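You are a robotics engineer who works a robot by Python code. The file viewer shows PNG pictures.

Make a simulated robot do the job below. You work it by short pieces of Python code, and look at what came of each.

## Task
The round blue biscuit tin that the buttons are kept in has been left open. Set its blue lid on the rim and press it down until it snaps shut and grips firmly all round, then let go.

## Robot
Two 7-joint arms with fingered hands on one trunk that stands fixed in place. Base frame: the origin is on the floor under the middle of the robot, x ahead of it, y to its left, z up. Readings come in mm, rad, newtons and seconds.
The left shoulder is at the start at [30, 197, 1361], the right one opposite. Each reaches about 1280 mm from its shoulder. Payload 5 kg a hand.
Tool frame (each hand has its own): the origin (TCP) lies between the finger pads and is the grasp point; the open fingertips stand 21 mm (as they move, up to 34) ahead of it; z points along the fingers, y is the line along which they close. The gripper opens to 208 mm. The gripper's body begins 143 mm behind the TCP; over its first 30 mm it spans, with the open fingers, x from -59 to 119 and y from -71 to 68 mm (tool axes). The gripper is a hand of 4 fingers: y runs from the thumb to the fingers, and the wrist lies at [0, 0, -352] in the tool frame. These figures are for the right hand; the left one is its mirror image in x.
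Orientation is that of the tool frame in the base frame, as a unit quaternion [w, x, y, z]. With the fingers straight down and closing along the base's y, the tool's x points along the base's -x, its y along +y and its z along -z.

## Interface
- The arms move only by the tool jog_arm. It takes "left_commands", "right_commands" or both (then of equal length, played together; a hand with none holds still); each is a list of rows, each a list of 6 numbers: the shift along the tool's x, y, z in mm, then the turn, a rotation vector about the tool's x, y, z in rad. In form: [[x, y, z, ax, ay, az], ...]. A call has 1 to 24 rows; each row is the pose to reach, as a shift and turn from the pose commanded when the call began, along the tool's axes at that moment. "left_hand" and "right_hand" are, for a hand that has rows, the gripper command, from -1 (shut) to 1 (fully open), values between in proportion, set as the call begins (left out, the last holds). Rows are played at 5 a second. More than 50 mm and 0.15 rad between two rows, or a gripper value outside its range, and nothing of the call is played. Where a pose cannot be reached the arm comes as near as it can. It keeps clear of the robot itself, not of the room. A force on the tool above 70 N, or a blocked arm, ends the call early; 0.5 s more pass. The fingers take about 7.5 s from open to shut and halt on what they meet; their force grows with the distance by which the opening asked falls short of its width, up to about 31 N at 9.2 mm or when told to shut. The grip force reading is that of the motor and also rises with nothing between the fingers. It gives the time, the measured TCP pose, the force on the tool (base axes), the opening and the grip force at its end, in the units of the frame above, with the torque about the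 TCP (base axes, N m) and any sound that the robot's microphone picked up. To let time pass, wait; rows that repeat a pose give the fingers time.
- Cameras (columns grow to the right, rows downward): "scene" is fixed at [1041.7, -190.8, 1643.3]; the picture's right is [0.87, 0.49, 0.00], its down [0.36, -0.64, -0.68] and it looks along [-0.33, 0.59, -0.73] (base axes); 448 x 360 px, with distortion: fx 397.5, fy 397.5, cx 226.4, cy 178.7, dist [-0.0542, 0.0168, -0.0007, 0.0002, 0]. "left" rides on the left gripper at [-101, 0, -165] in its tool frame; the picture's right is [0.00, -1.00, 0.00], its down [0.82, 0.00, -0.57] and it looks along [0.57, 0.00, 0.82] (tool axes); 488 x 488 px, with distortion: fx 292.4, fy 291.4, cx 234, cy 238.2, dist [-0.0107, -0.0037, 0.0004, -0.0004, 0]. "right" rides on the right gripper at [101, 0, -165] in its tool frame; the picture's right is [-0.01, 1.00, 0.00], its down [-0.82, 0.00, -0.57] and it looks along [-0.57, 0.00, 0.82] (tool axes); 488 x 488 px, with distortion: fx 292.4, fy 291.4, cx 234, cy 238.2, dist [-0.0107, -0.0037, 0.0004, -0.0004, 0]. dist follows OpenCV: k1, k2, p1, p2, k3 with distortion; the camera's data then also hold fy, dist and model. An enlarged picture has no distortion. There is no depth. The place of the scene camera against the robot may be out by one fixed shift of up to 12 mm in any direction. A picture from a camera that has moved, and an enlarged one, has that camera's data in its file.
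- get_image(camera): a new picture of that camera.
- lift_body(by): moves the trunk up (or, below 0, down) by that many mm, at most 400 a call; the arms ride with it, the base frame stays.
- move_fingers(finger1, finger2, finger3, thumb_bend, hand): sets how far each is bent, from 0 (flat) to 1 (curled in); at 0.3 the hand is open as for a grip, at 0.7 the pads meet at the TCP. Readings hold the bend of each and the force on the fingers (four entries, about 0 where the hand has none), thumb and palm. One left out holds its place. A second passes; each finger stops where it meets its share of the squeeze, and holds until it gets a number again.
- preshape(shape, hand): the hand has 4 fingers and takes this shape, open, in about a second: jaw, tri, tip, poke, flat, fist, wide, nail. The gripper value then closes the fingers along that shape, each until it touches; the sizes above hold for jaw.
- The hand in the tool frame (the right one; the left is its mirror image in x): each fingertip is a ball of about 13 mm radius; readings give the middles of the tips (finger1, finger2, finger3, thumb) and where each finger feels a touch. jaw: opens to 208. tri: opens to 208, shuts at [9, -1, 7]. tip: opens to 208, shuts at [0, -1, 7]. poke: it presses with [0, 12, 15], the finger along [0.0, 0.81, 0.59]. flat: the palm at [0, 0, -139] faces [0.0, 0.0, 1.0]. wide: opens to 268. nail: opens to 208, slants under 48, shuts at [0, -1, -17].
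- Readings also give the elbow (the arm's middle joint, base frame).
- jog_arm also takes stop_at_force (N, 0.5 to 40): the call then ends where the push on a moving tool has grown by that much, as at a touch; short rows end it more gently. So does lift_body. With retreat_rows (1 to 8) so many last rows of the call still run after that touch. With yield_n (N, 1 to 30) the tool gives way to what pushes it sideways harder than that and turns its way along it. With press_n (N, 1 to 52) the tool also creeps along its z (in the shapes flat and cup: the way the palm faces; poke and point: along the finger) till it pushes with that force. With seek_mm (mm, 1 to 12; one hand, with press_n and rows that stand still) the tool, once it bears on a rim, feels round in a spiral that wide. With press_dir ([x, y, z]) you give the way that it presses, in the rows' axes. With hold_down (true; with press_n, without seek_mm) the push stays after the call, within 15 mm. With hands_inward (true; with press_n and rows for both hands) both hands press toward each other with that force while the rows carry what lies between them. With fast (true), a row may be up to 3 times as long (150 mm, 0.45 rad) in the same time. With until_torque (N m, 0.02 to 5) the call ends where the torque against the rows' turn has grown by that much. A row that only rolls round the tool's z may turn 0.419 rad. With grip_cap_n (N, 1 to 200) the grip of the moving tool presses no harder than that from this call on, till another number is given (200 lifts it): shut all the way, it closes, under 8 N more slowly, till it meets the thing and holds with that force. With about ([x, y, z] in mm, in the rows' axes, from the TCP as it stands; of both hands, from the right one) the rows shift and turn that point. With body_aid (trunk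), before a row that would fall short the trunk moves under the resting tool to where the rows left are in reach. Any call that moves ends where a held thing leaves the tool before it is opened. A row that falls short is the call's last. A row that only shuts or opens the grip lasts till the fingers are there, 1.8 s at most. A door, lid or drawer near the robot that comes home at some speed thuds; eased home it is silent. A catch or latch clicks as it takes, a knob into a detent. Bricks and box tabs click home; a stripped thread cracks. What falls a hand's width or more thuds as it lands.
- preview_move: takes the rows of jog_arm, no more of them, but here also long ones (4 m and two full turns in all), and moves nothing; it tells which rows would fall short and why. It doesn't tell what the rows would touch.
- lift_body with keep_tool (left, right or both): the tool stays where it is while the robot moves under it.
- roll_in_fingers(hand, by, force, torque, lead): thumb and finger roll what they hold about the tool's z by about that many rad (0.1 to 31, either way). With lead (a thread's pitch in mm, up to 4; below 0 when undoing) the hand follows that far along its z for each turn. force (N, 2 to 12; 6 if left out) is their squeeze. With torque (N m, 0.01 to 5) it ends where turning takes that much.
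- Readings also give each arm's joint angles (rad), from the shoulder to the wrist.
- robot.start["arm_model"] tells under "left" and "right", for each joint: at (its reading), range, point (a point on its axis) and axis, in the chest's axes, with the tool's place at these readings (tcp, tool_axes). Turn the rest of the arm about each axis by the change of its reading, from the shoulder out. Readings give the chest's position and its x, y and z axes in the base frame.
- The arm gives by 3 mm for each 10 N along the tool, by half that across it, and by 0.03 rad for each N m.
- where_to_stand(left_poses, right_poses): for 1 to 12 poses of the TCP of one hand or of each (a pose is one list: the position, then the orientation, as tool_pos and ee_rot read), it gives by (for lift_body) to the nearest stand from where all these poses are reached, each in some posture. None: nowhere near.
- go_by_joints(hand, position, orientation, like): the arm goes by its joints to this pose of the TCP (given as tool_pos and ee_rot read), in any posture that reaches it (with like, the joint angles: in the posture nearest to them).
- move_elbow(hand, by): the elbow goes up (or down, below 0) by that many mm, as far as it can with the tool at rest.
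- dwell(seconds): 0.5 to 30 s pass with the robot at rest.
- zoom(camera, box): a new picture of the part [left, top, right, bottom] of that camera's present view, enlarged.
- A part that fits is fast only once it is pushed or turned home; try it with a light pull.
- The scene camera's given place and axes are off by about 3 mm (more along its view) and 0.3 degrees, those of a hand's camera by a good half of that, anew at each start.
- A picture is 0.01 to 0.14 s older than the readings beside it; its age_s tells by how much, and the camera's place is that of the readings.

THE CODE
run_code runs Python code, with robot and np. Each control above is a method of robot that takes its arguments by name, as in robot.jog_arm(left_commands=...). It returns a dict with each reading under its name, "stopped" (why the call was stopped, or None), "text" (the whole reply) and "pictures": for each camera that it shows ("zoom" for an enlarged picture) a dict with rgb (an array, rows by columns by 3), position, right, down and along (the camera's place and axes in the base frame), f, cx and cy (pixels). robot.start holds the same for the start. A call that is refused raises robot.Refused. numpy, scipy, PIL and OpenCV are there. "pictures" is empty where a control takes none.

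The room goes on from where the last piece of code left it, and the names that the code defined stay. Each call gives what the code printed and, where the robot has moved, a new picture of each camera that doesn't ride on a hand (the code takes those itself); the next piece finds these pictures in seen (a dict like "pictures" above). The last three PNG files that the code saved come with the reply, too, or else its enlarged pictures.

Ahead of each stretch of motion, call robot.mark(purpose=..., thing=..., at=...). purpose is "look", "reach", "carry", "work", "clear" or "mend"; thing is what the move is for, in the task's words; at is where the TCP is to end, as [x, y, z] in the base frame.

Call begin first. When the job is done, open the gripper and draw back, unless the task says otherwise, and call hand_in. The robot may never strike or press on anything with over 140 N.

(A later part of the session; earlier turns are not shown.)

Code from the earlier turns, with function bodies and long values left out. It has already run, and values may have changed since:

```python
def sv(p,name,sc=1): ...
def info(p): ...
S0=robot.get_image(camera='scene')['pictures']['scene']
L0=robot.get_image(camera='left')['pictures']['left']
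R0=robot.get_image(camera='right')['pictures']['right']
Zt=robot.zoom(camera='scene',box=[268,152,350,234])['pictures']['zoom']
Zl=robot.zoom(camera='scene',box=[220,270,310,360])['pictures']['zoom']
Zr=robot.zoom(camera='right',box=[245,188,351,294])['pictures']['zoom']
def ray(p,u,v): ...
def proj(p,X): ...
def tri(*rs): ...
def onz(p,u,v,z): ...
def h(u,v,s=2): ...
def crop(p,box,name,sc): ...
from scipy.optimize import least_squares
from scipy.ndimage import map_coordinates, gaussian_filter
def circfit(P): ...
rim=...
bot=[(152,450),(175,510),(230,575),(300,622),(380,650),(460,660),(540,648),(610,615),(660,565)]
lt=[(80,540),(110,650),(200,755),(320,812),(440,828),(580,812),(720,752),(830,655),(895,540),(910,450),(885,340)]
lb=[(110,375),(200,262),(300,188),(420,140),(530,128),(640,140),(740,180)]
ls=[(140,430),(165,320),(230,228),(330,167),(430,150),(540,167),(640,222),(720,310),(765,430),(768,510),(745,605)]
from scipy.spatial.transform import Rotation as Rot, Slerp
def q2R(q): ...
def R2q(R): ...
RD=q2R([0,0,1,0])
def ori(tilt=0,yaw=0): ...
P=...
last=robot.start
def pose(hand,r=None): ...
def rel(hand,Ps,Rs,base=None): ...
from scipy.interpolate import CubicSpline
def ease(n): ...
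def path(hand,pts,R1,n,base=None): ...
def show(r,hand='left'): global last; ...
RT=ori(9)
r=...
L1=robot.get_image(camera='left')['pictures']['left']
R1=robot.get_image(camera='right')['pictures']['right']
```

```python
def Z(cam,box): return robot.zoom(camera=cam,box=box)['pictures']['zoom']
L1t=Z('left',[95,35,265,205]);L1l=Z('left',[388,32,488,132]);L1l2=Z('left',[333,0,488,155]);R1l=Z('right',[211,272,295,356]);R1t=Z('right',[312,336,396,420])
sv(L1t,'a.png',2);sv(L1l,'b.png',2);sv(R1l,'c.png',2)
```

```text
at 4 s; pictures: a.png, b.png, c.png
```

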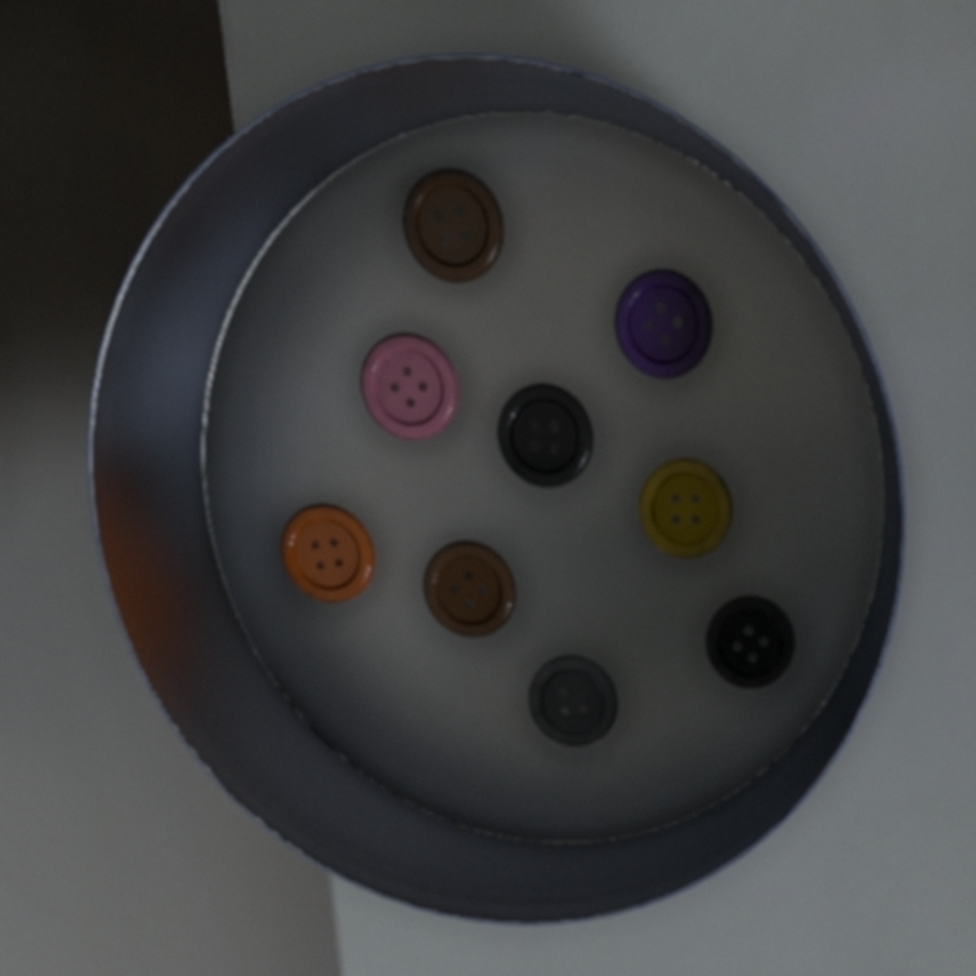

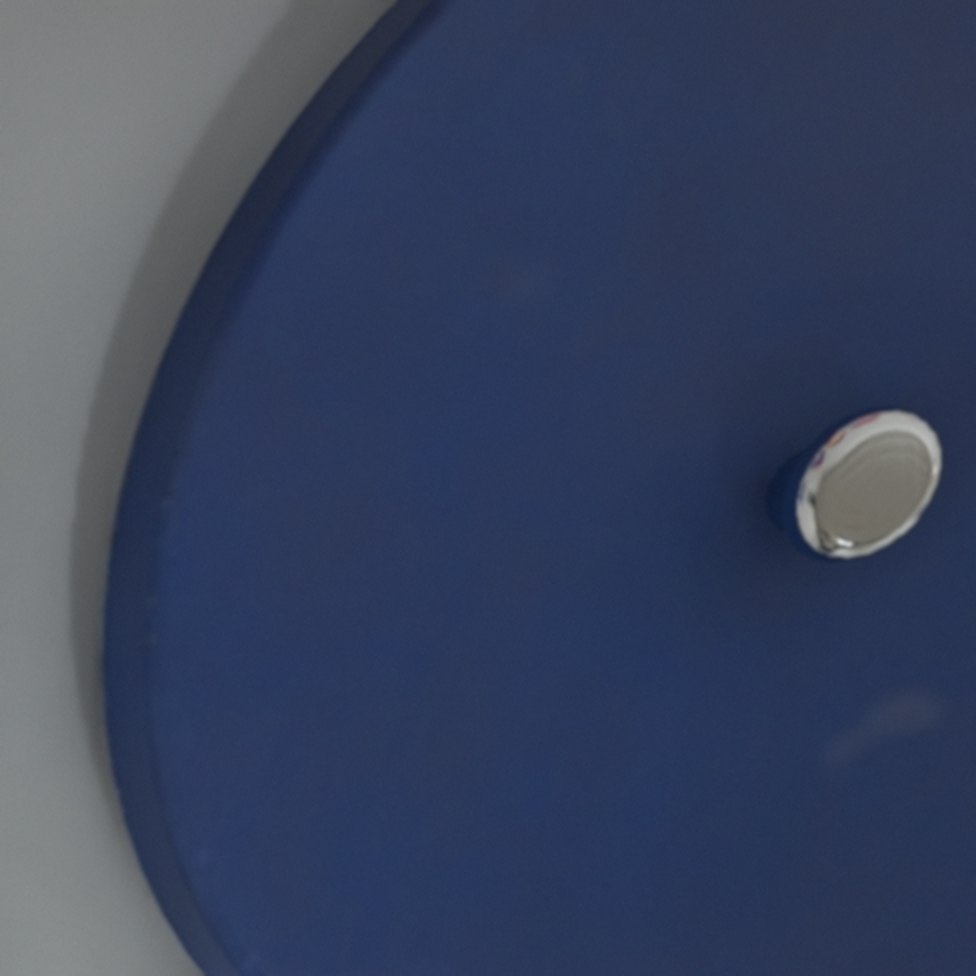

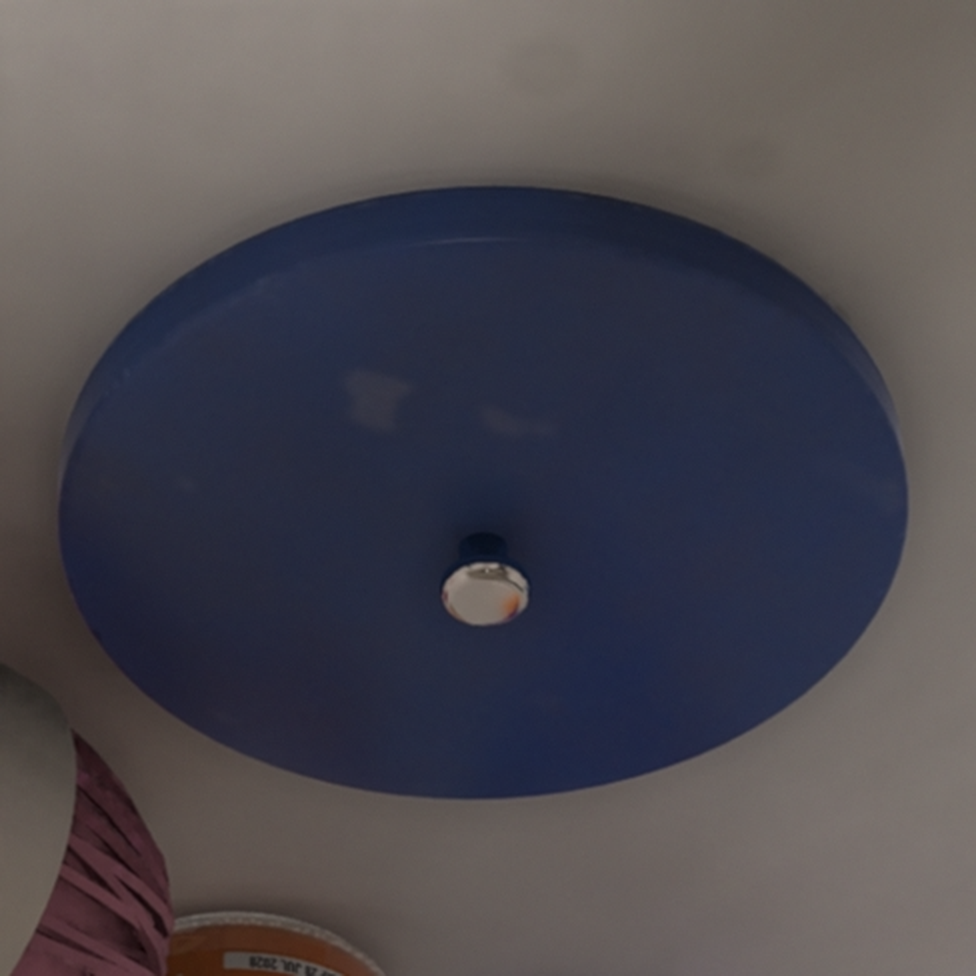

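```python
kS=ray(Zl,*h(458,416));kR0=ray(Zr,*h(503,571));kL=ray(L1l,*h(876,487));kR1=ray(R1l,*h(486,600))
print('knob hands',tri(kR0,kL,kR1),'R only',tri(kR0,kR1),'all',tri(kS,kR0,kL,kR1))
print('spot2',tri(ray(Zr,*h(398,413)),ray(L1l,*h(890,722)),ray(R1l,*h(512,421))))
print('spot1',tri(ray(Zr,*h(275,470)),ray(R1l,*h(377,398))))
print('tab',tri(ray(Zr,*h(379,60)),ray(R1l,*h(748,156))),tri(ray(Zr,*h(136,113)),ray(R1l,*h(545,66))))
for n,a,b in [('orange',(451,308),(327,554)),('pink',(535,401),(408,387)),('black',(467,456),(545,435)),('brown',(387,369),(469,589)),('grey',(279,388),(573,701))]:
    print(n,tri(ray(Zt,*h(*a)),ray(L1t,*h(*b))))
rimL=[(89,460),(110,320),(160,212),(235,135),(340,74),(470,53),(600,77),(720,143),(820,250),(880,370),(905,520),(885,665),(820,782),(730,862),(630,908),(520,923),(400,903),(300,852),(200,762),(125,630)]
flo=[(203,440),(225,320),(290,215),(380,145),(530,112),(690,158),(800,255),(865,370),(884,510),(850,665),(765,772),(660,828),(570,842),(450,822),(350,763),(260,660)]
for z in (912,916,920,924): print('rim L',z,circfit([onz(L1t,*h(*p),z) for p in rimL]))
for z in (850,853,856): print('floor L',z,circfit([onz(L1t,*h(*p),z) for p in flo]))
lt1=[(60,530),(100,640),(200,733),(330,784),(470,799),(620,780),(760,720),(860,630),(905,530)]
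lb1=[(100,377),(200,270),(330,208),(480,186),(630,202),(760,256),(860,342)]
for z in (861,864,867): print('lidtop R1',z,circfit([onz(R1l,*h(*p),z) for p in lt1]))
for z in (847,850,853): print('lidbot R1',z,circfit([onz(R1l,*h(*p),z) for p in lb1]))
sv(R1t,'a.png',2);sv(L1l2,'b.png',2)
```

```text
knob hands (array([957.38, 123.66, 876.16]), [0.72, 0.73, 0.89]) R only (array([955.1 , 122.29, 878.56]), [0.02, 0.02]) all (array([956.4 , 124.35, 877.46]), [2.76, 1.69, 1.65, 0.74])
spot2 (array([930.33, 102.61, 863.43]), [0.84, 1.3, 0.88])
spot1 (array([941.11,  79.84, 865.51]), [0.24, 0.24])
tab (array([863.45,  94.34, 849.81]), [0.31, 0.31]) (array([872.65,  51.43, 852.21]), [0.47, 0.47])
orange (array([898.03, 514.64, 866.62]), [2.07, 2.07])
pink (array([932.3 , 493.19, 865.94]), [1.73, 1.73])
black (array([922.59, 464.38, 865.29]), [2.03, 2.03])
brown (array([890.29, 483.71, 865.4 ]), [2.3, 2.3])
grey (array([865.24, 461.75, 864.54]), [2.42, 2.42])
rim L 912 (array([908.27, 468.07,  79.64]), np.float64(0.24984549553462485))
rim L 916 (array([908.62, 467.39,  78.72]), np.float64(0.24695096779253373))
rim L 920 (array([908.97, 466.72,  77.81]), np.float64(0.24405686501998736))
rim L 924 (array([909.32, 466.04,  76.89]), np.float64(0.24116318388564323))
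floor L 850 (array([908.26, 467.67,  78.21]), np.float64(0.2577944320694539))
floor L 853 (array([908.48, 467.24,  77.64]), np.float64(0.255863977909783))
floor L 856 (array([908.7 , 466.81,  77.06]), np.float64(0.2539342905000336))
lidtop R1 861 (array([958.27, 125.41,  79.13]), np.float64(0.4268248074318864))
lidtop R1 864 (array([955.89, 122.66,  78.57]), np.float64(0.4236702948947405))
lidtop R1 867 (array([953.51, 119.9 ,  78.  ]), np.float64(0.4205169048052918))
lidbot R1 847 (array([957.1 , 125.84,  78.12]), np.float64(0.35755744596664685))
lidbot R1 850 (array([954.81, 123.17,  77.58]), np.float64(0.35505651477888817))
lidbot R1 853 (array([952.51, 120.5 ,  77.05]), np.float64(0.352556045844452))
at 4 s; pictures: a.png, b.png
```

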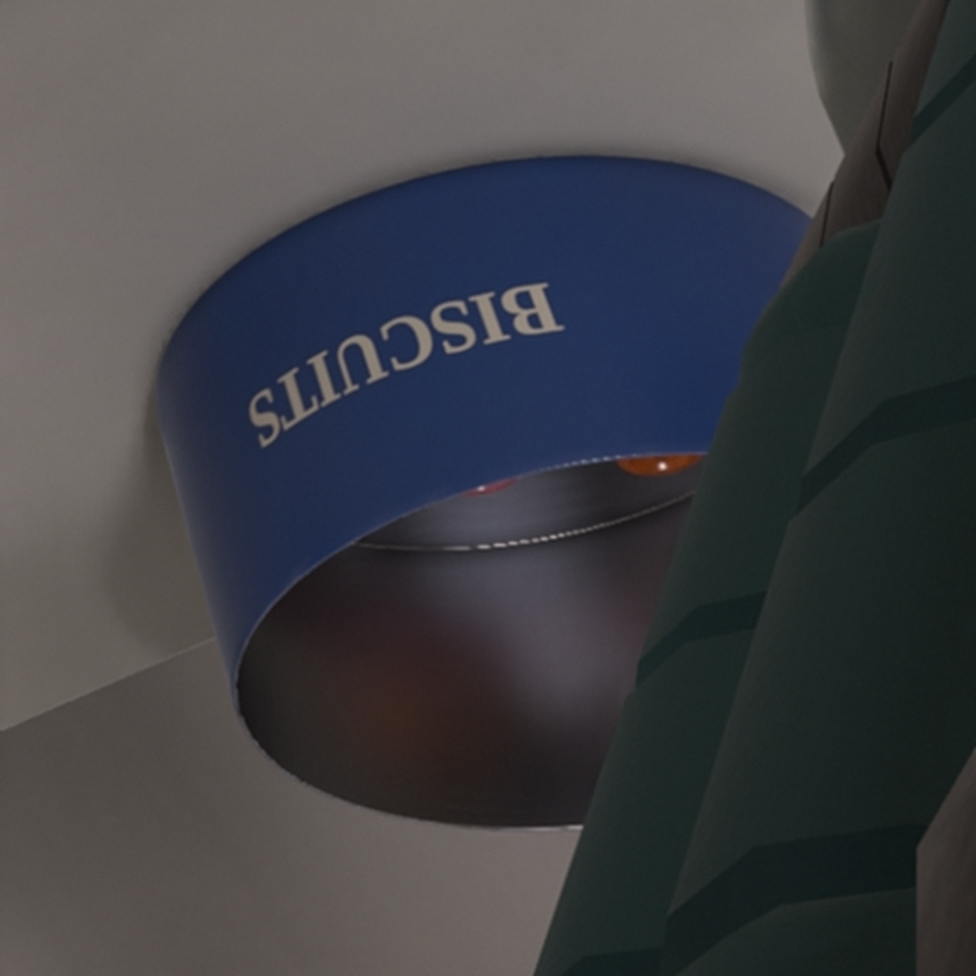

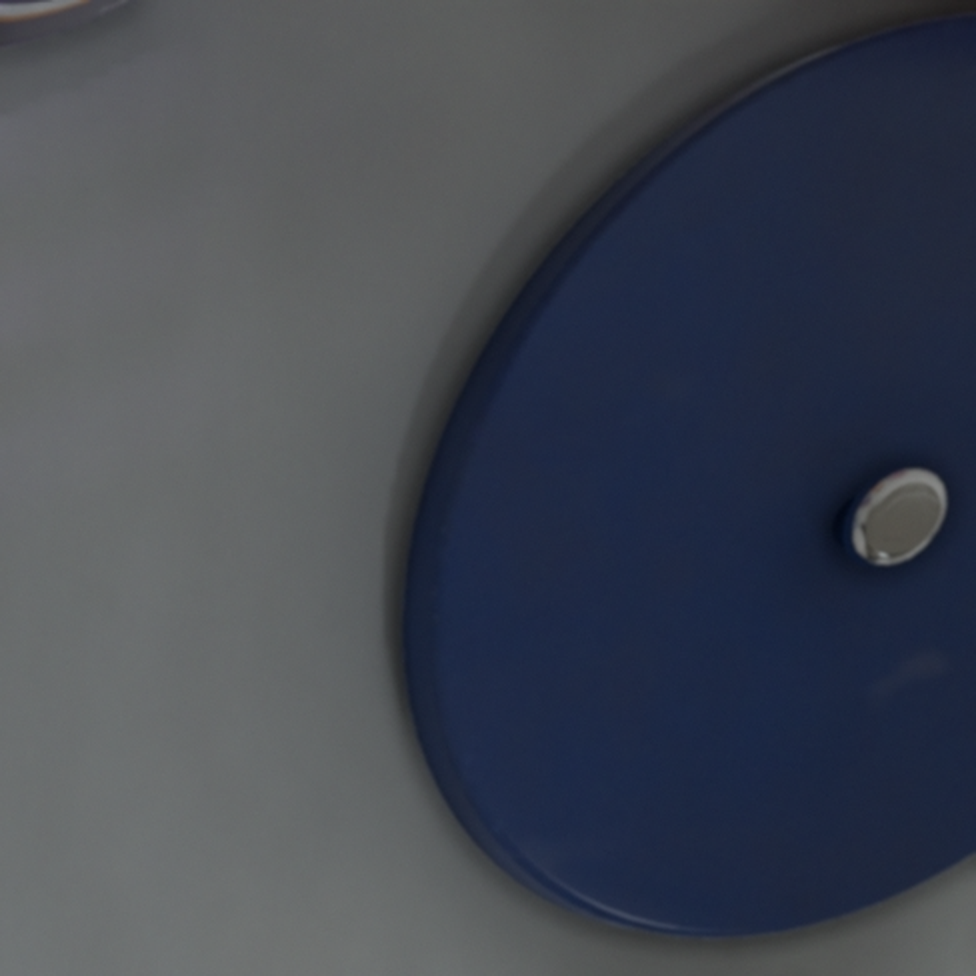

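```python
robot.mark(purpose='reach',thing='blue lid',at=[954,124,915])
r=robot.preshape(shape='nail',hand='left'); last=r
g=lambda mm:-1+2*mm/208
r=robot.jog_arm(left_commands=path('left',[[920,220,1000],[954,124,915]],RT,24),left_hand=g(30))
show(r)
L2=robot.get_image(camera='left')['pictures']['left']; info(L2)
R2l=Z('right',[196,262,316,382])
sv(L2,'l.png',2);sv(R2l,'r.png',2)
```

```text
stopped: None
t: 10.1
left_tool_pos: [953.4, 122.4, 914.5]
left_ee_rot: [0.078, 0.001, 0.997, 0.001]
left_ft_force: [-0.6, 0.2, -0.8]
left_ft_torque: [-0.03, 0.0, 0.01]
left_opening: 29.1
left_gripper_force: 0.1
left_shape: nail
left_bend: [0.0, 0.7, 0.0, 0.55]
left_finger forces: [0.1, 0.1, 0.0, 0.1, 0.0, 0.0]
left_fingertips: [[-37.3, 164.2, -20.3], [-0.4, 27.4, -14.8], [36.8, 163.9, -19.7], [-0.5, -29.1, -18.1]]
left_joint angles: [-0.14, 1.29, -0.227, 0.876, -0.192, 0.855, 1.749]
left_elbow: [497.7, 174.7, 1468.0]
left joints allow a turn about the tool's z of: [5.061, -1.571]
trunk travel left (down, up): [-214.0, 276.0]
chest position: [8.2, -0.0, 1359.5]
{'position': array([1027.6,  120.6, 1093.6]), 'right': array([ 0., -1., -0.]), 'down': array([-0.9 , -0.  ,  0.44]), 'along': array([-0.44,  0.  , -0.9 ]), 'f': 292.4, 'cx': 234.0, 'cy': 238.2, 'fy': 291.4, 'dist': array([-0.01, -0.  ,  0.  , -0.  ,  0.  ]), 'model': 'radial', 'age_s': 0.05} (488, 488, 3)
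at 10 s; pictures: scene, l.png, r.png
```

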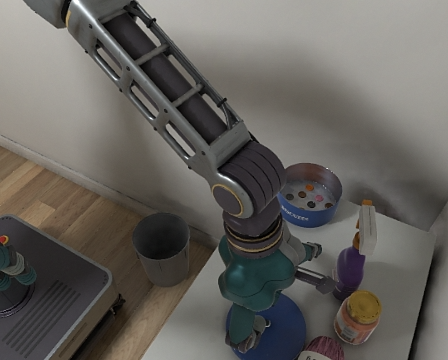

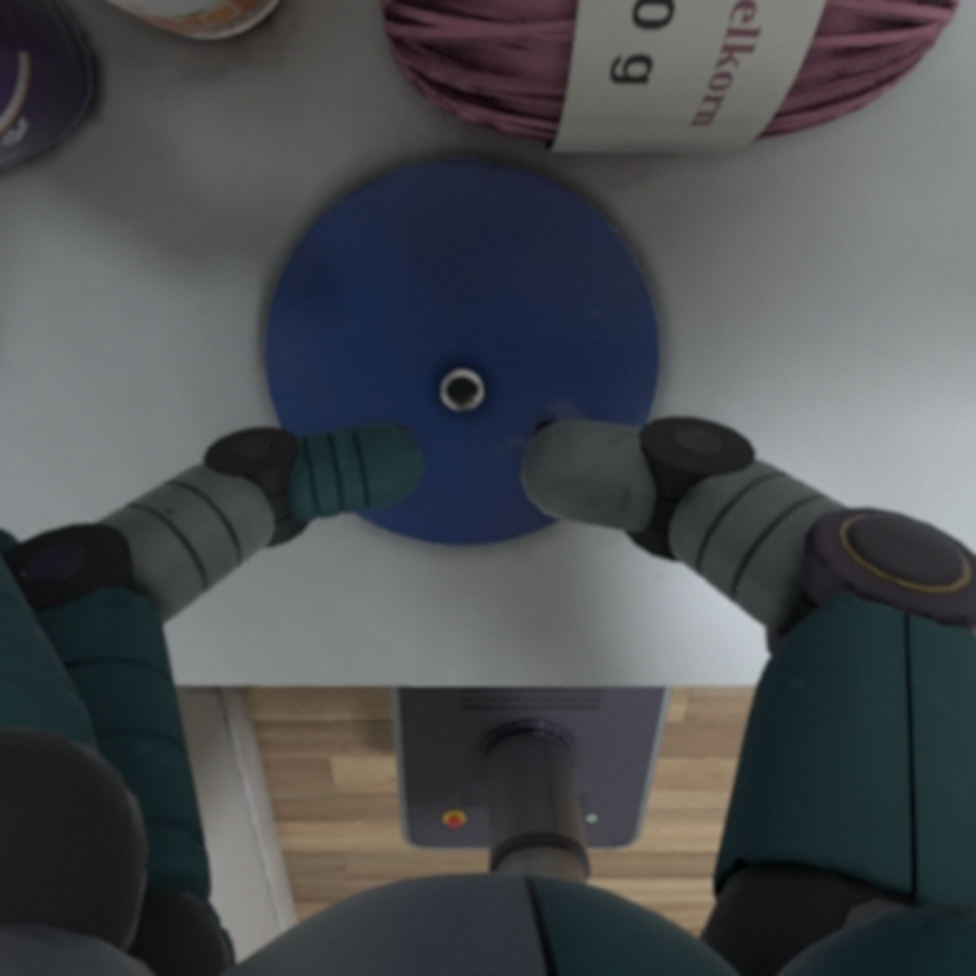

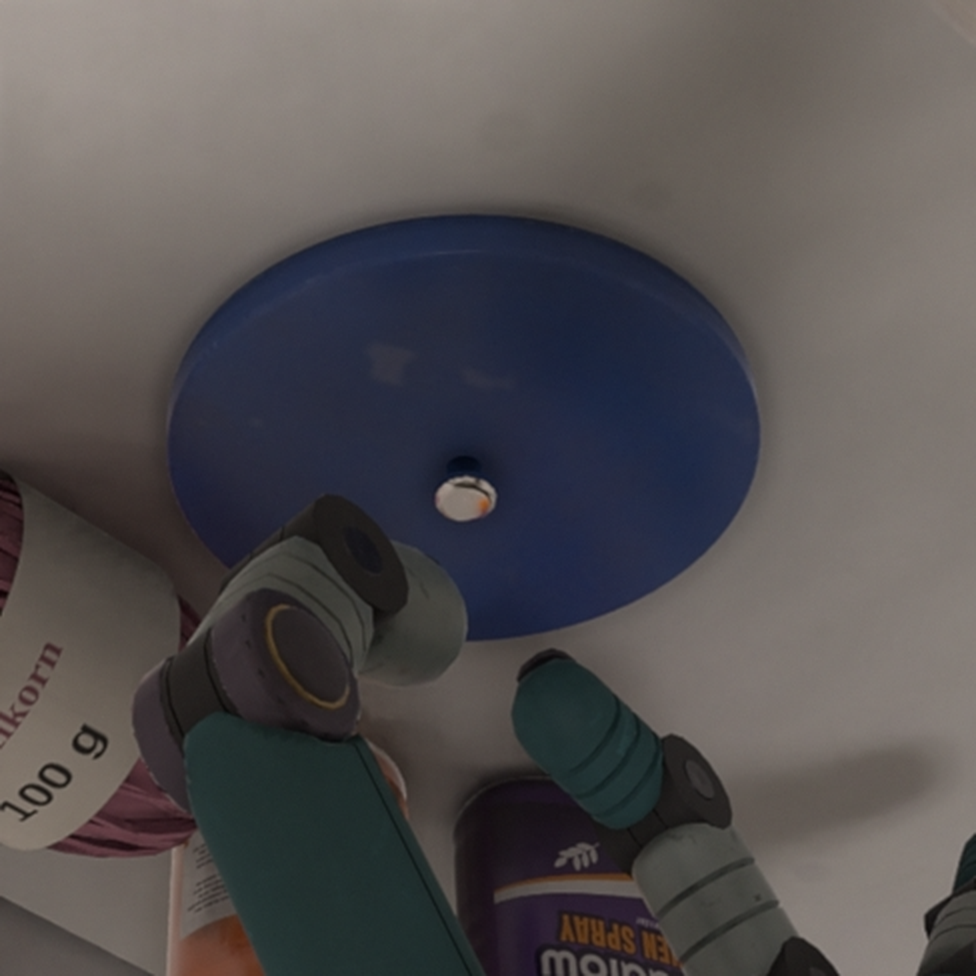

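```python
L2k=Z('left',[184,165,284,265]);L2l=Z('left',[121,66,341,286]);R2k=Z('right',[216,300,297,381])
def gam(p,g=0.7):
    q=dict(p);q['rgb']=(255*(np.asarray(p['rgb'])/255.)**g).astype(np.uint8);return q
sv(gam(L2k),'a.png',2);sv(gam(L2l),'b.png',2);sv(gam(R2k),'c.png',2)
```

```text
at 10 s; pictures: a.png, b.png, c.png
```

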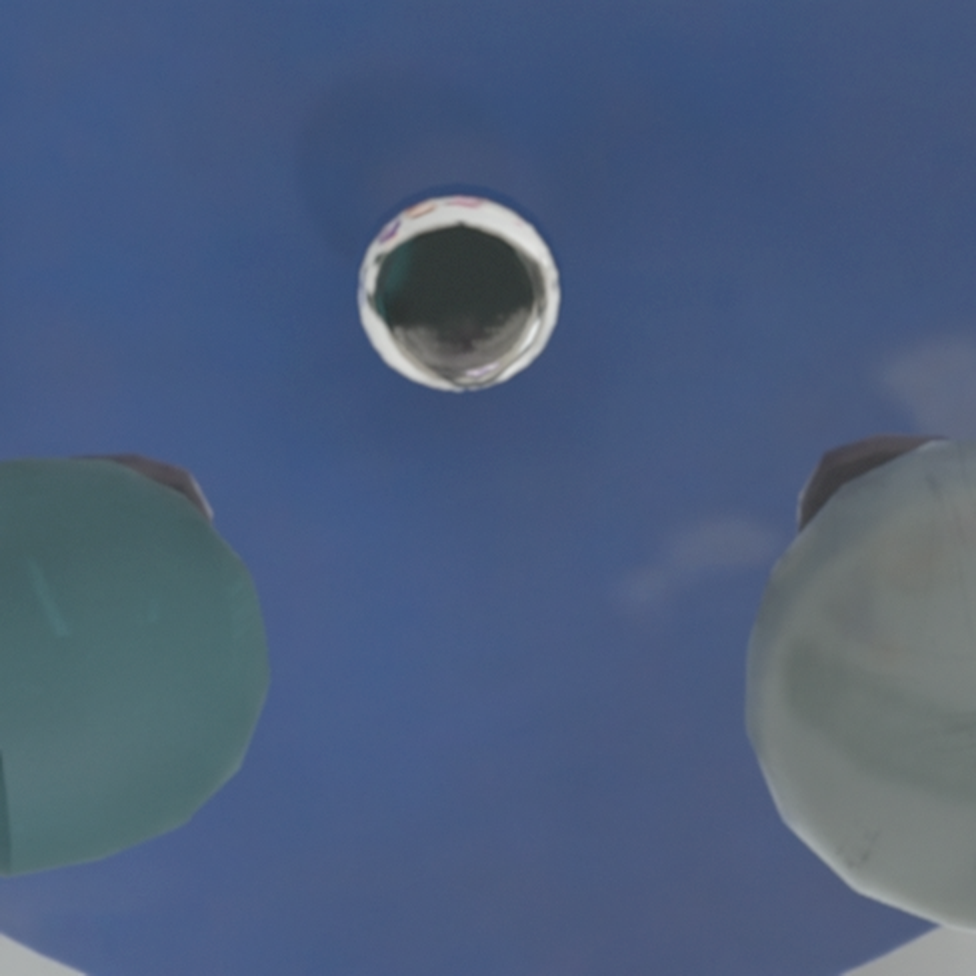

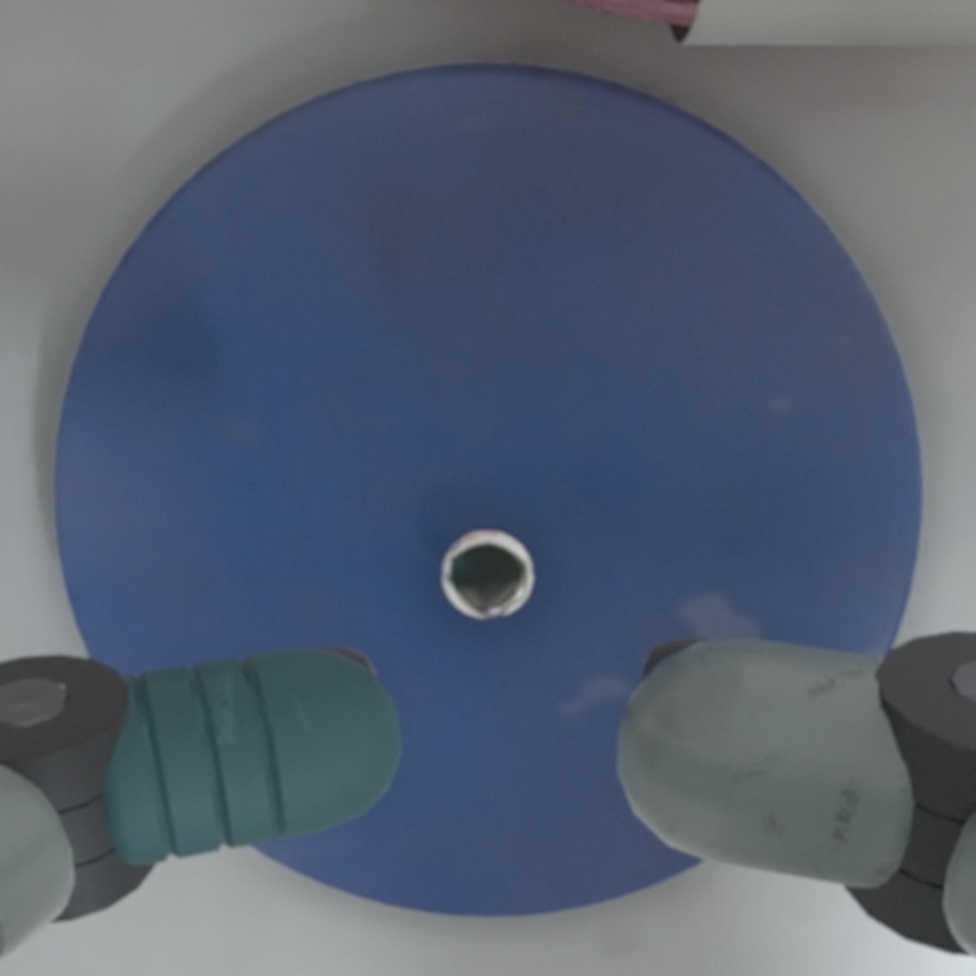

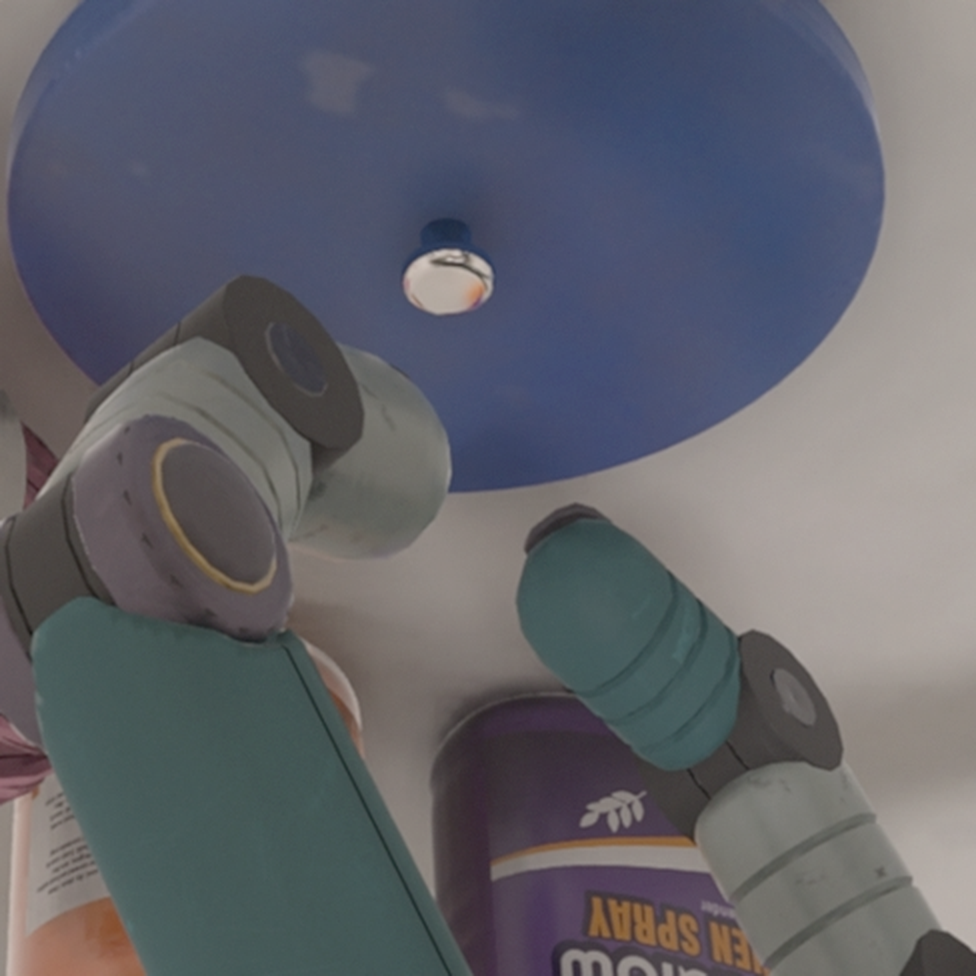

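```python
kL2=ray(L2k,*h(460,299))
print('knob LL',tri(kL,kL2),'all',tri(kL,kL2,kR0,kR1))
for z in (875,877,879):print(onz(L2k,*h(460,299),z))
print('spot2',tri(ray(L1l,*h(890,722)),ray(L2k,*h(700,562))))
def edgepts(p,c,R,z,angs,w=4,ch=lambda a:a[...,2]-a[...,0],sign=1):
    im=gaussian_filter(ch(np.asarray(p['rgb']).astype(float)),0.8);out=[]
    for a in angs:
        rr=np.arange(R-w,R+w,0.1);X=np.stack([c[0]+rr*np.cos(a),c[1]+rr*np.sin(a),np.full_like(rr,z)],1)
        uv=proj(p,X)
        if uv.min()<2 or uv[:,0].max()>im.shape[1]-3 or uv[:,1].max()>im.shape[0]-3: continue
        v=map_coordinates(im,[uv[:,1],uv[:,0]],order=3);d=-sign*np.gradient(v);i=np.argmax(d)
        if 2<i<len(rr)-3: out.append(uv[i])
    return np.array(out)
A=np.radians(np.r_[np.arange(-100,101,4),np.arange(150,211,4)])
E2=edgepts(L2l,(957,123),79,863,A)
for z in (860,863,866): print('lid L2',z,circfit([onz(L2l,*p,z) for p in E2]))
p,R=pose('left');tips=np.array(last['left_fingertips'])
for i in (1,3):
    X=p+R.apply(tips[i]);print(X,(proj(L2k,X)+.5)*2-.5,'px/mm',2*L2k['f']/((X-L2k['position'])@L2k['along']))
print('finger ball',circfit([(130,468),(213,520),(252,575),(269,680),(242,766),(188,822),(100,859)]))
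print('thumb ball',circfit([(930,443),(850,480),(775,562),(750,635),(745,716),(782,822),(855,891)]))
```

```text
knob LL (array([958.53, 123.36, 875.59]), [0.45, 0.45]) all (array([957.96, 123.71, 875.61]), [0.52, 0.97, 0.69, 1.34])
[958.77 123.56 875.  ]
[959.4  123.53 877.  ]
[960.03 123.5  879.  ]
spot2 (array([931.6 , 102.72, 864.35]), [0.08, 0.08])
lid L2 860 (array([958.97, 123.86,  80.29]), np.float64(0.07689115102264941))
lid L2 863 (array([959.85, 123.82,  79.26]), np.float64(0.07590348220631976))
lid L2 866 (array([960.73, 123.78,  78.23]), np.float64(0.07491582337250148))
[951.54 149.77 929.24] [[ 38.33 664.83]] px/mm 15.678089466285657
[951.03  93.27 932.39] [[930.71 697.48]] px/mm 15.91970465580337
finger ball (array([ 68.89, 659.98, 201.39]), np.float64(0.6580931163085688))
thumb ball (array([991.56, 683.9 , 248.43]), np.float64(1.229922748918171))
at 10 s; pictures: none, as the robot has not moved
```

```python
robot.mark(purpose='reach',thing='blue lid',at=[960,126,863])
r=robot.jog_arm(left_commands=path('left',[[958.6,125.4,893],[959.6,126.1,868]],RT,6)); last=r
print(r['left_tool_pos'],r['left_ft_force'],r['left_finger forces'])
r=robot.jog_arm(left_commands=[[0]*6]*4,press_n=3)
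show(r)
L3k=Z('left',[184,180,284,280]);R3k=Z('right',[216,290,297,371])
sv(gam(L3k),'a.png',2);sv(gam(R3k),'c.png',2)
```

```text
[959.3, 126.3, 868.0] [0.1, 0.3, 0.4] [0.0, 0.0, 0.1, 0.0, 0.0, 0.1]
stopped: None
t: 12.8
left_tool_pos: [961.4, 125.5, 863.9]
left_ee_rot: [0.08, 0.0, 0.997, 0.0]
left_ft_force: [-0.2, 0.0, -0.8]
left_mean force: [0.06, 0.07, 0.21]
left_ft_torque: [0.02, -0.02, -0.01]
left_opening: 29.1
left_gripper_force: 0.1
left_shape: nail
left_bend: [0.0, 0.7, 0.0, 0.55]
left_finger forces: [0.0, 0.0, 0.0, 0.0, 0.0, 0.0]
left_fingertips: [[-37.3, 164.2, -20.3], [-0.4, 27.4, -14.8], [36.8, 163.9, -19.7], [-0.5, -29.1, -18.1]]
left_joint angles: [-0.105, 1.382, -0.225, 0.791, -0.183, 0.836, 1.733]
left_elbow: [502.0, 173.6, 1421.5]
left joints allow a turn about the tool's z of: [5.061, -1.396]
trunk travel left (down, up): [-214.0, 276.0]
chest position: [8.3, 0.1, 1359.4]
at 13 s; pictures: scene, a.png, c.png
```

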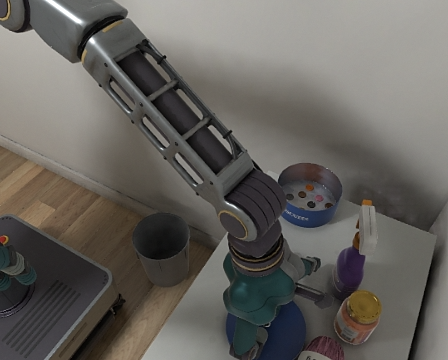

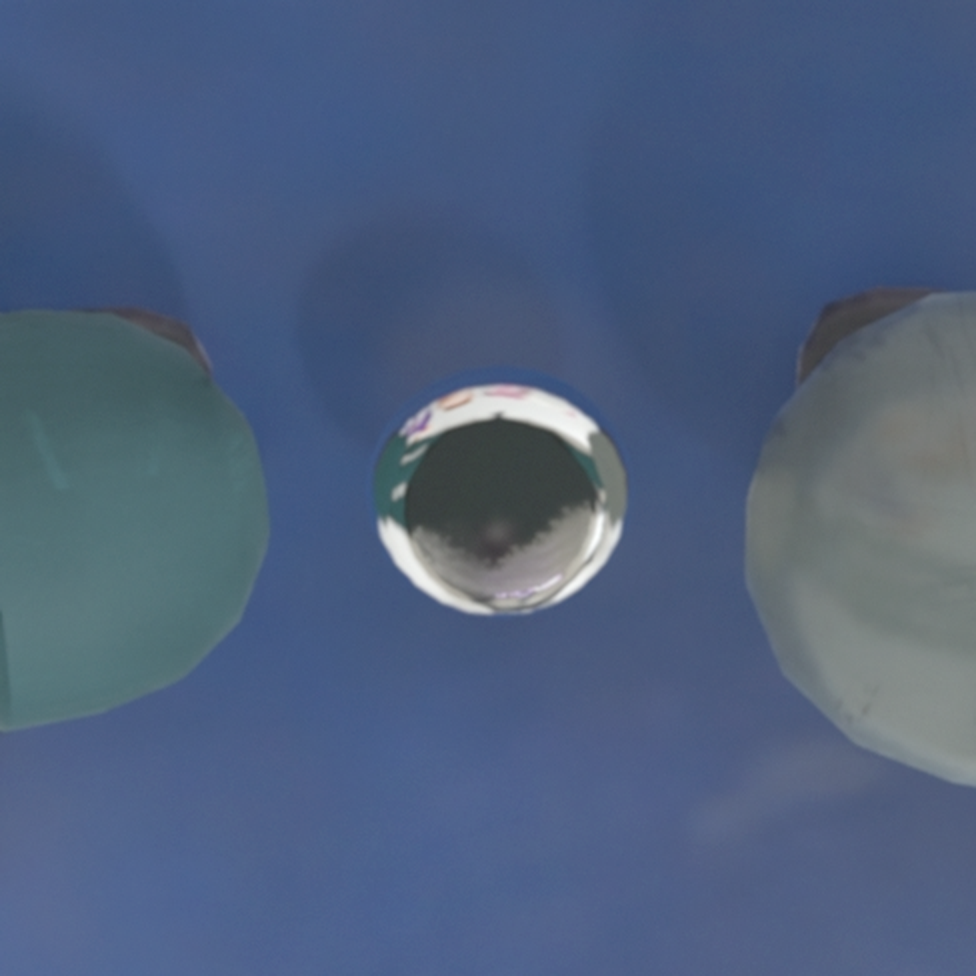

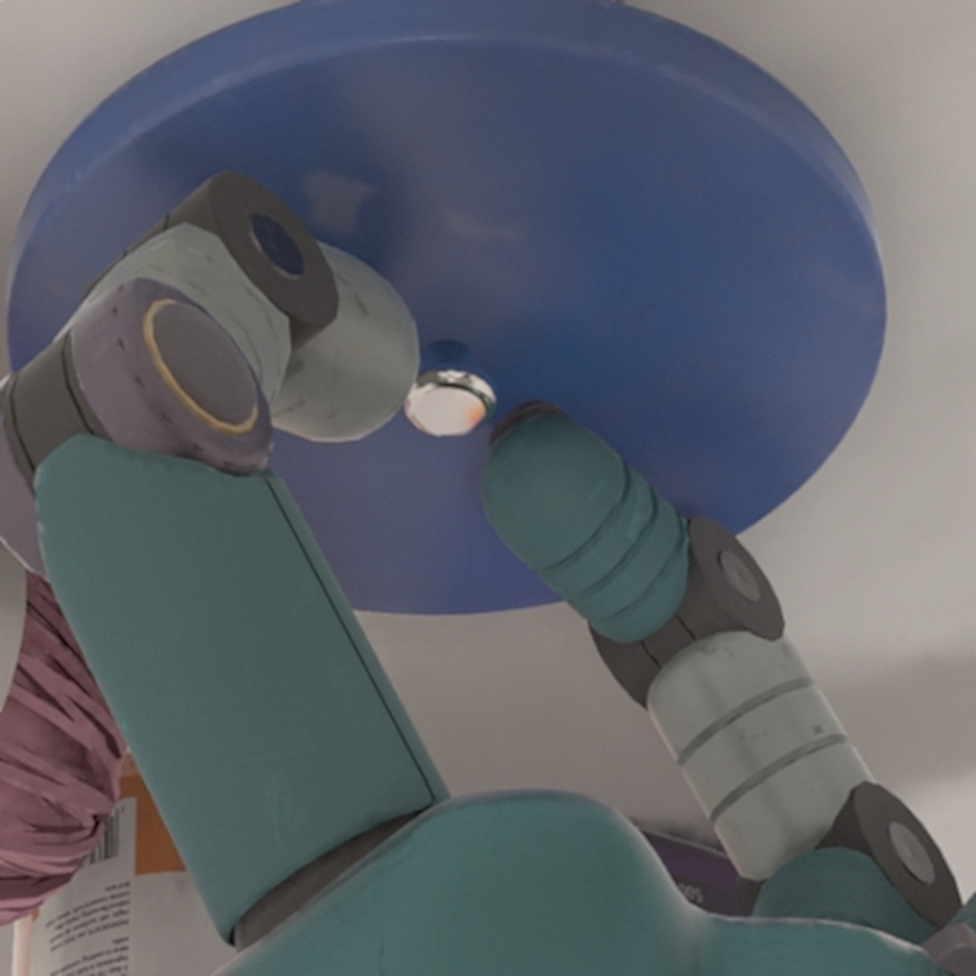

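```python
kL3=ray(L3k,*h(501,506))
print(tri(kL,kL2,kL3),tri(kL2,kL3))
print('knob',onz(L3k,*h(501,506),877),'balls',onz(L3k,*h(69,513),878.6),onz(L3k,*h(991,537),881.8))
```

```text
(array([958.31, 124.06, 876.93]), [0.24, 1.15, 0.96]) (array([963.18, 124.01, 889.34]), [0.65, 0.65])
knob [957.45 124.57 877.  ] balls [957.6  152.01 878.6 ] [957.61  93.96 881.8 ]
at 13 s; pictures: none, as the robot has not moved
```

```python
robot.mark(purpose='reach',thing='blue lid',at=[961,125.5,862])
r=robot.jog_arm(left_commands=[[0.6,0,0,0,0,0]]*5,press_n=3); last=r
print(r['left_tool_pos'],r['left_ft_force'],r['left_finger forces'],r['left_fingertips'])
if max(r['left_finger forces'])>0.5 or r['left_ft_force'][2]>1.5:
    r=robot.jog_arm(left_commands=[[0]*6]*6,left_hand=-1,grip_cap_n=12,press_n=3)
show(r)
L4k=Z('left',[184,180,284,280]);R4k=Z('right',[211,280,295,364]);L4=robot.get_image(camera='left')['pictures']['left']
sv(gam(L4k),'a.png',2);sv(gam(R4k),'c.png',2);sv(gam(L4),'b.png',2)
```

```text
[959.1, 123.6, 861.8] [-0.3, 0.2, 1.9] [0.1, 1.6, 0.0, 0.0, 1.4, 0.1] [[-37.3, 164.2, -20.3], [0.0, 27.8, -16.4], [36.8, 163.9, -19.7], [-0.5, -29.1, -18.1]]
stopped: None
t: 16.5
left_tool_pos: [960.0, 126.1, 861.9]
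left_ee_rot: [0.08, 0.0, 0.997, 0.0]
left_ft_force: [-0.4, 0.5, 4.8]
left_mean force: [-0.1, 0.5, 2.47]
left_ft_torque: [-0.01, 0.06, -0.01]
left_opening: 12.0
left_gripper_force: 5.6
left_shape: nail
left_bend: [0.11, 0.73, 0.11, 0.58]
left_finger forces: [0.0, 5.8, 0.2, 0.0, 5.2, 0.0]
left_fingertips: [[-36.8, 147.9, -7.1], [0.0, 16.4, -15.9], [37.1, 148.0, -7.4], [0.1, -22.2, -18.9]]
left_touch: [-, [2.9, 7.3, -9.5], -, [4.2, -9.4, -8.9]]
left_joint angles: [-0.103, 1.388, -0.225, 0.785, -0.183, 0.836, 1.731]
left_elbow: [506.9, 174.3, 1418.7]
left joints allow a turn about the tool's z of: [5.061, -1.396]
trunk travel left (down, up): [-214.0, 276.0]
chest position: [7.8, 0.1, 1359.5]
at 17 s; pictures: scene, a.png, c.png, b.png
```

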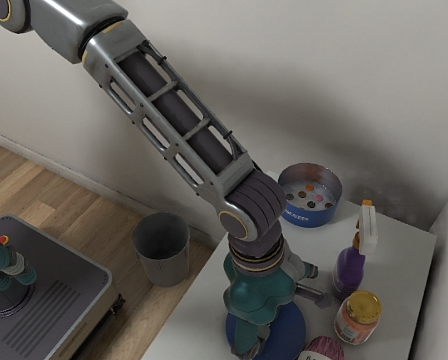

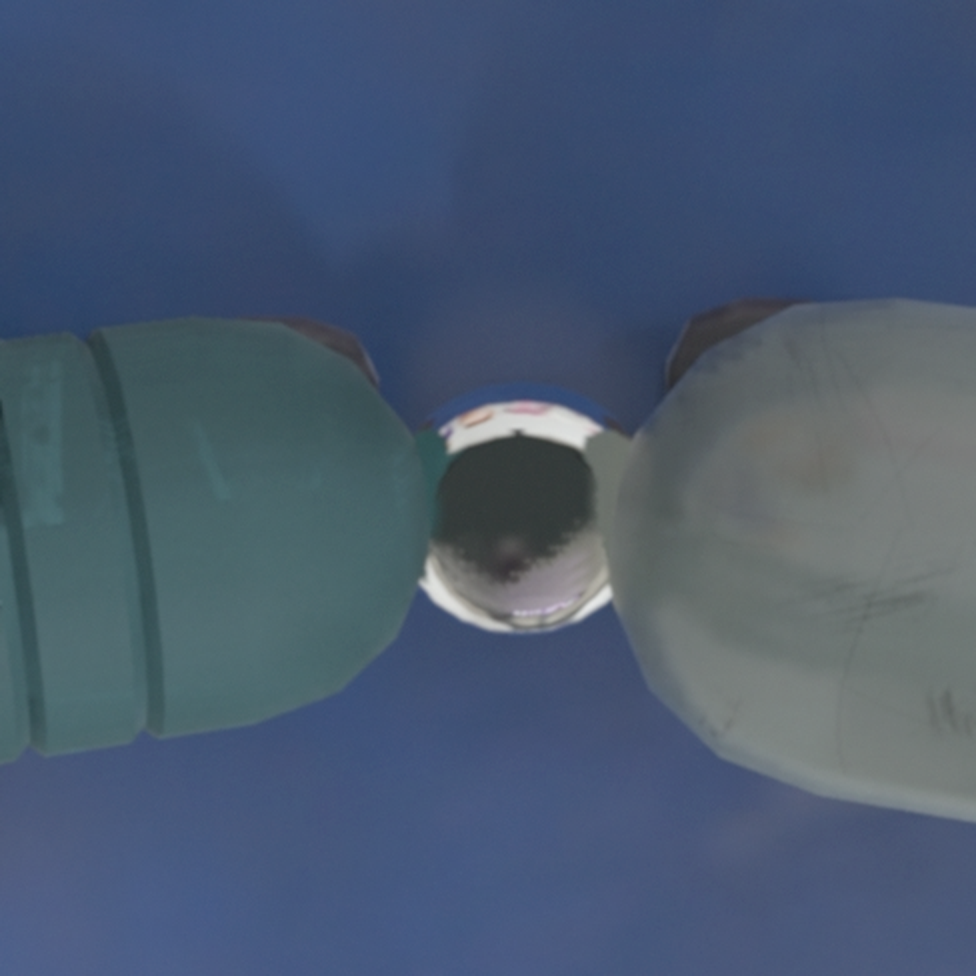

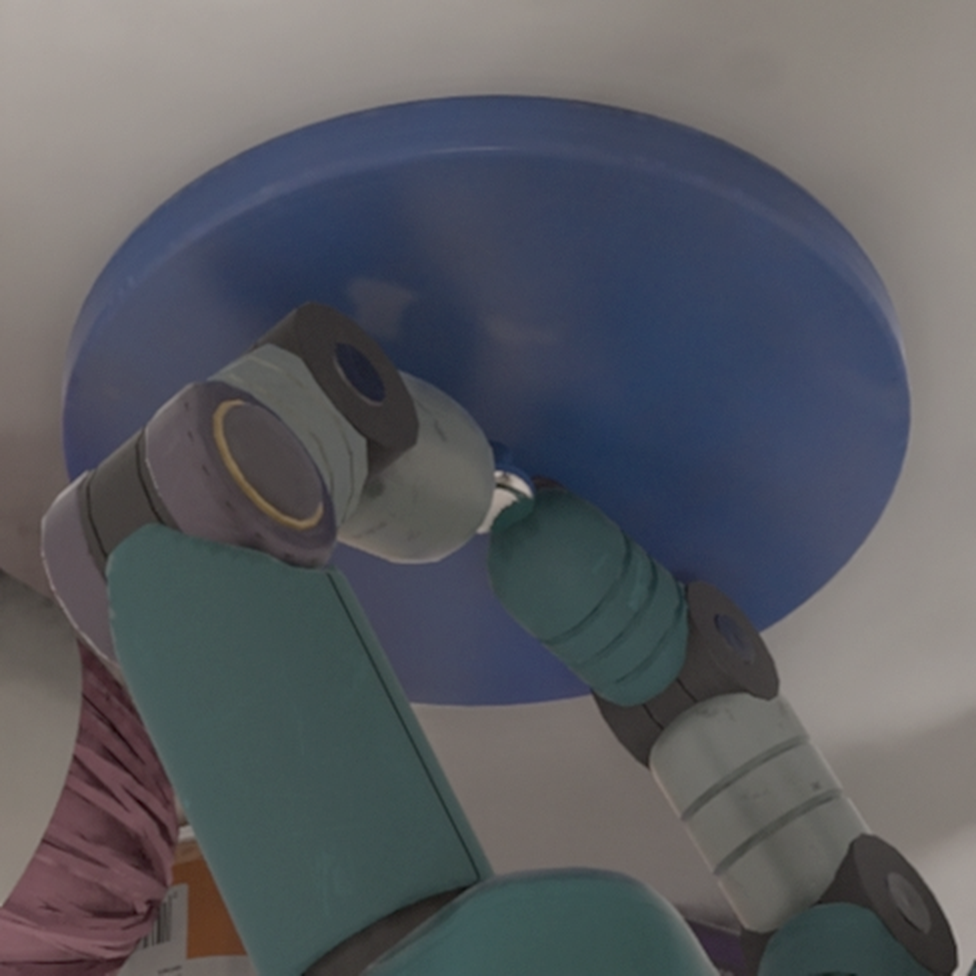

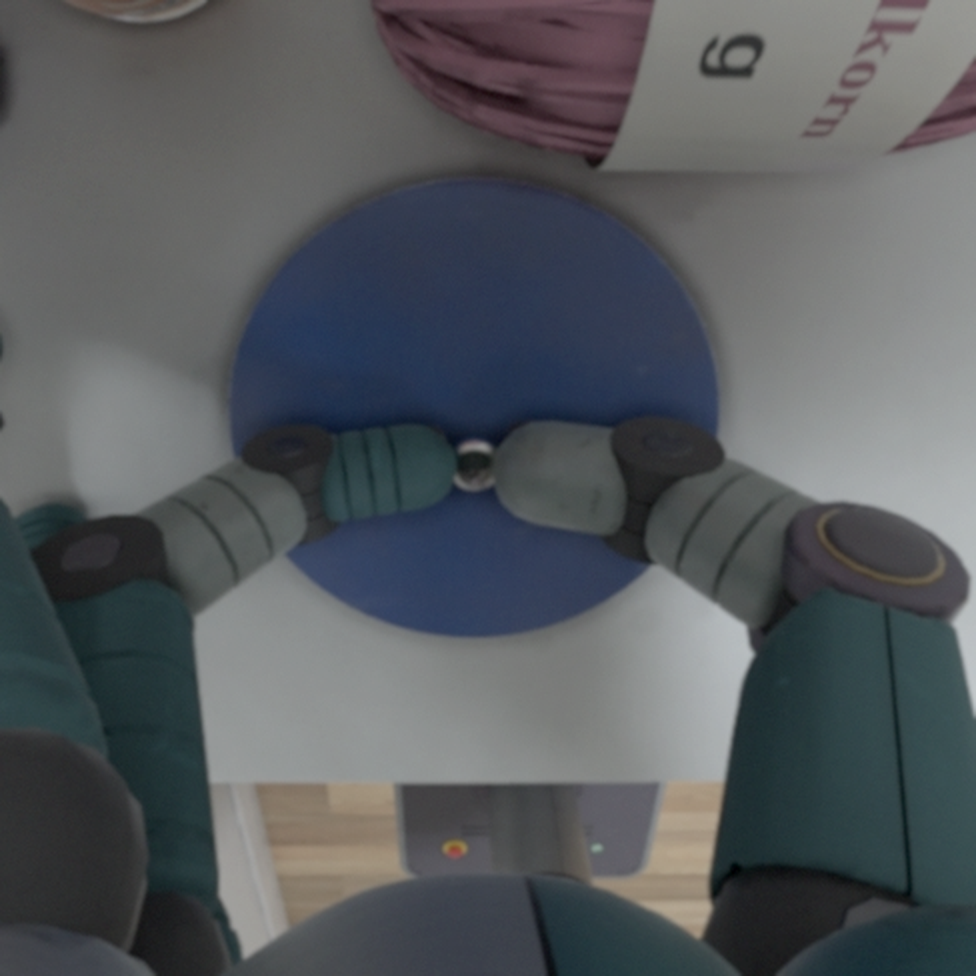

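```python
L4l=Z('left',[102,70,372,340]); G4=last
robot.mark(purpose='carry',thing='blue lid',at=[955,128,915])
p,R=pose('left')
rows=rel('left',[p+[-dz*0.09*(dz>10),dz*0.03*(dz>10),dz] for dz in (2,6,12,20,28,37,46,53)],[R]*8)
r=robot.jog_arm(left_commands=rows);show(r)
L5l=Z('left',[102,70,372,340]);R5=Z('right',[201,280,311,390])
sv(gam(L5l),'a.png',2);sv(gam(R5),'c.png',2)
```

```text
stopped: None
t: 18.7
left_tool_pos: [954.3, 126.6, 913.2]
left_ee_rot: [0.078, 0.0, 0.997, -0.001]
left_ft_force: [0.0, 0.2, -0.7]
left_ft_torque: [0.01, 0.02, 0.04]
left_opening: 4.4
left_gripper_force: 11.8
left_shape: nail
left_bend: [0.25, 0.74, 0.26, 0.59]
left_finger forces: [0.0, 9.0, 0.1, 0.1, 9.6, 0.0]
left_fingertips: [[-36.6, 124.6, 6.1], [-0.2, 14.4, -16.0], [36.8, 123.7, 5.5], [-0.4, -18.3, -18.0]]
left_touch: [-, [1.7, 5.1, -4.7], -, [1.7, -9.0, -5.9]]
left_joint angles: [-0.129, 1.295, -0.23, 0.864, -0.176, 0.857, 1.73]
left_elbow: [496.9, 178.1, 1463.7]
left joints allow a turn about the tool's z of: [5.061, -1.571]
trunk travel left (down, up): [-214.0, 276.0]
chest position: [8.3, -0.0, 1359.4]
at 19 s; pictures: scene, a.png, c.png
```

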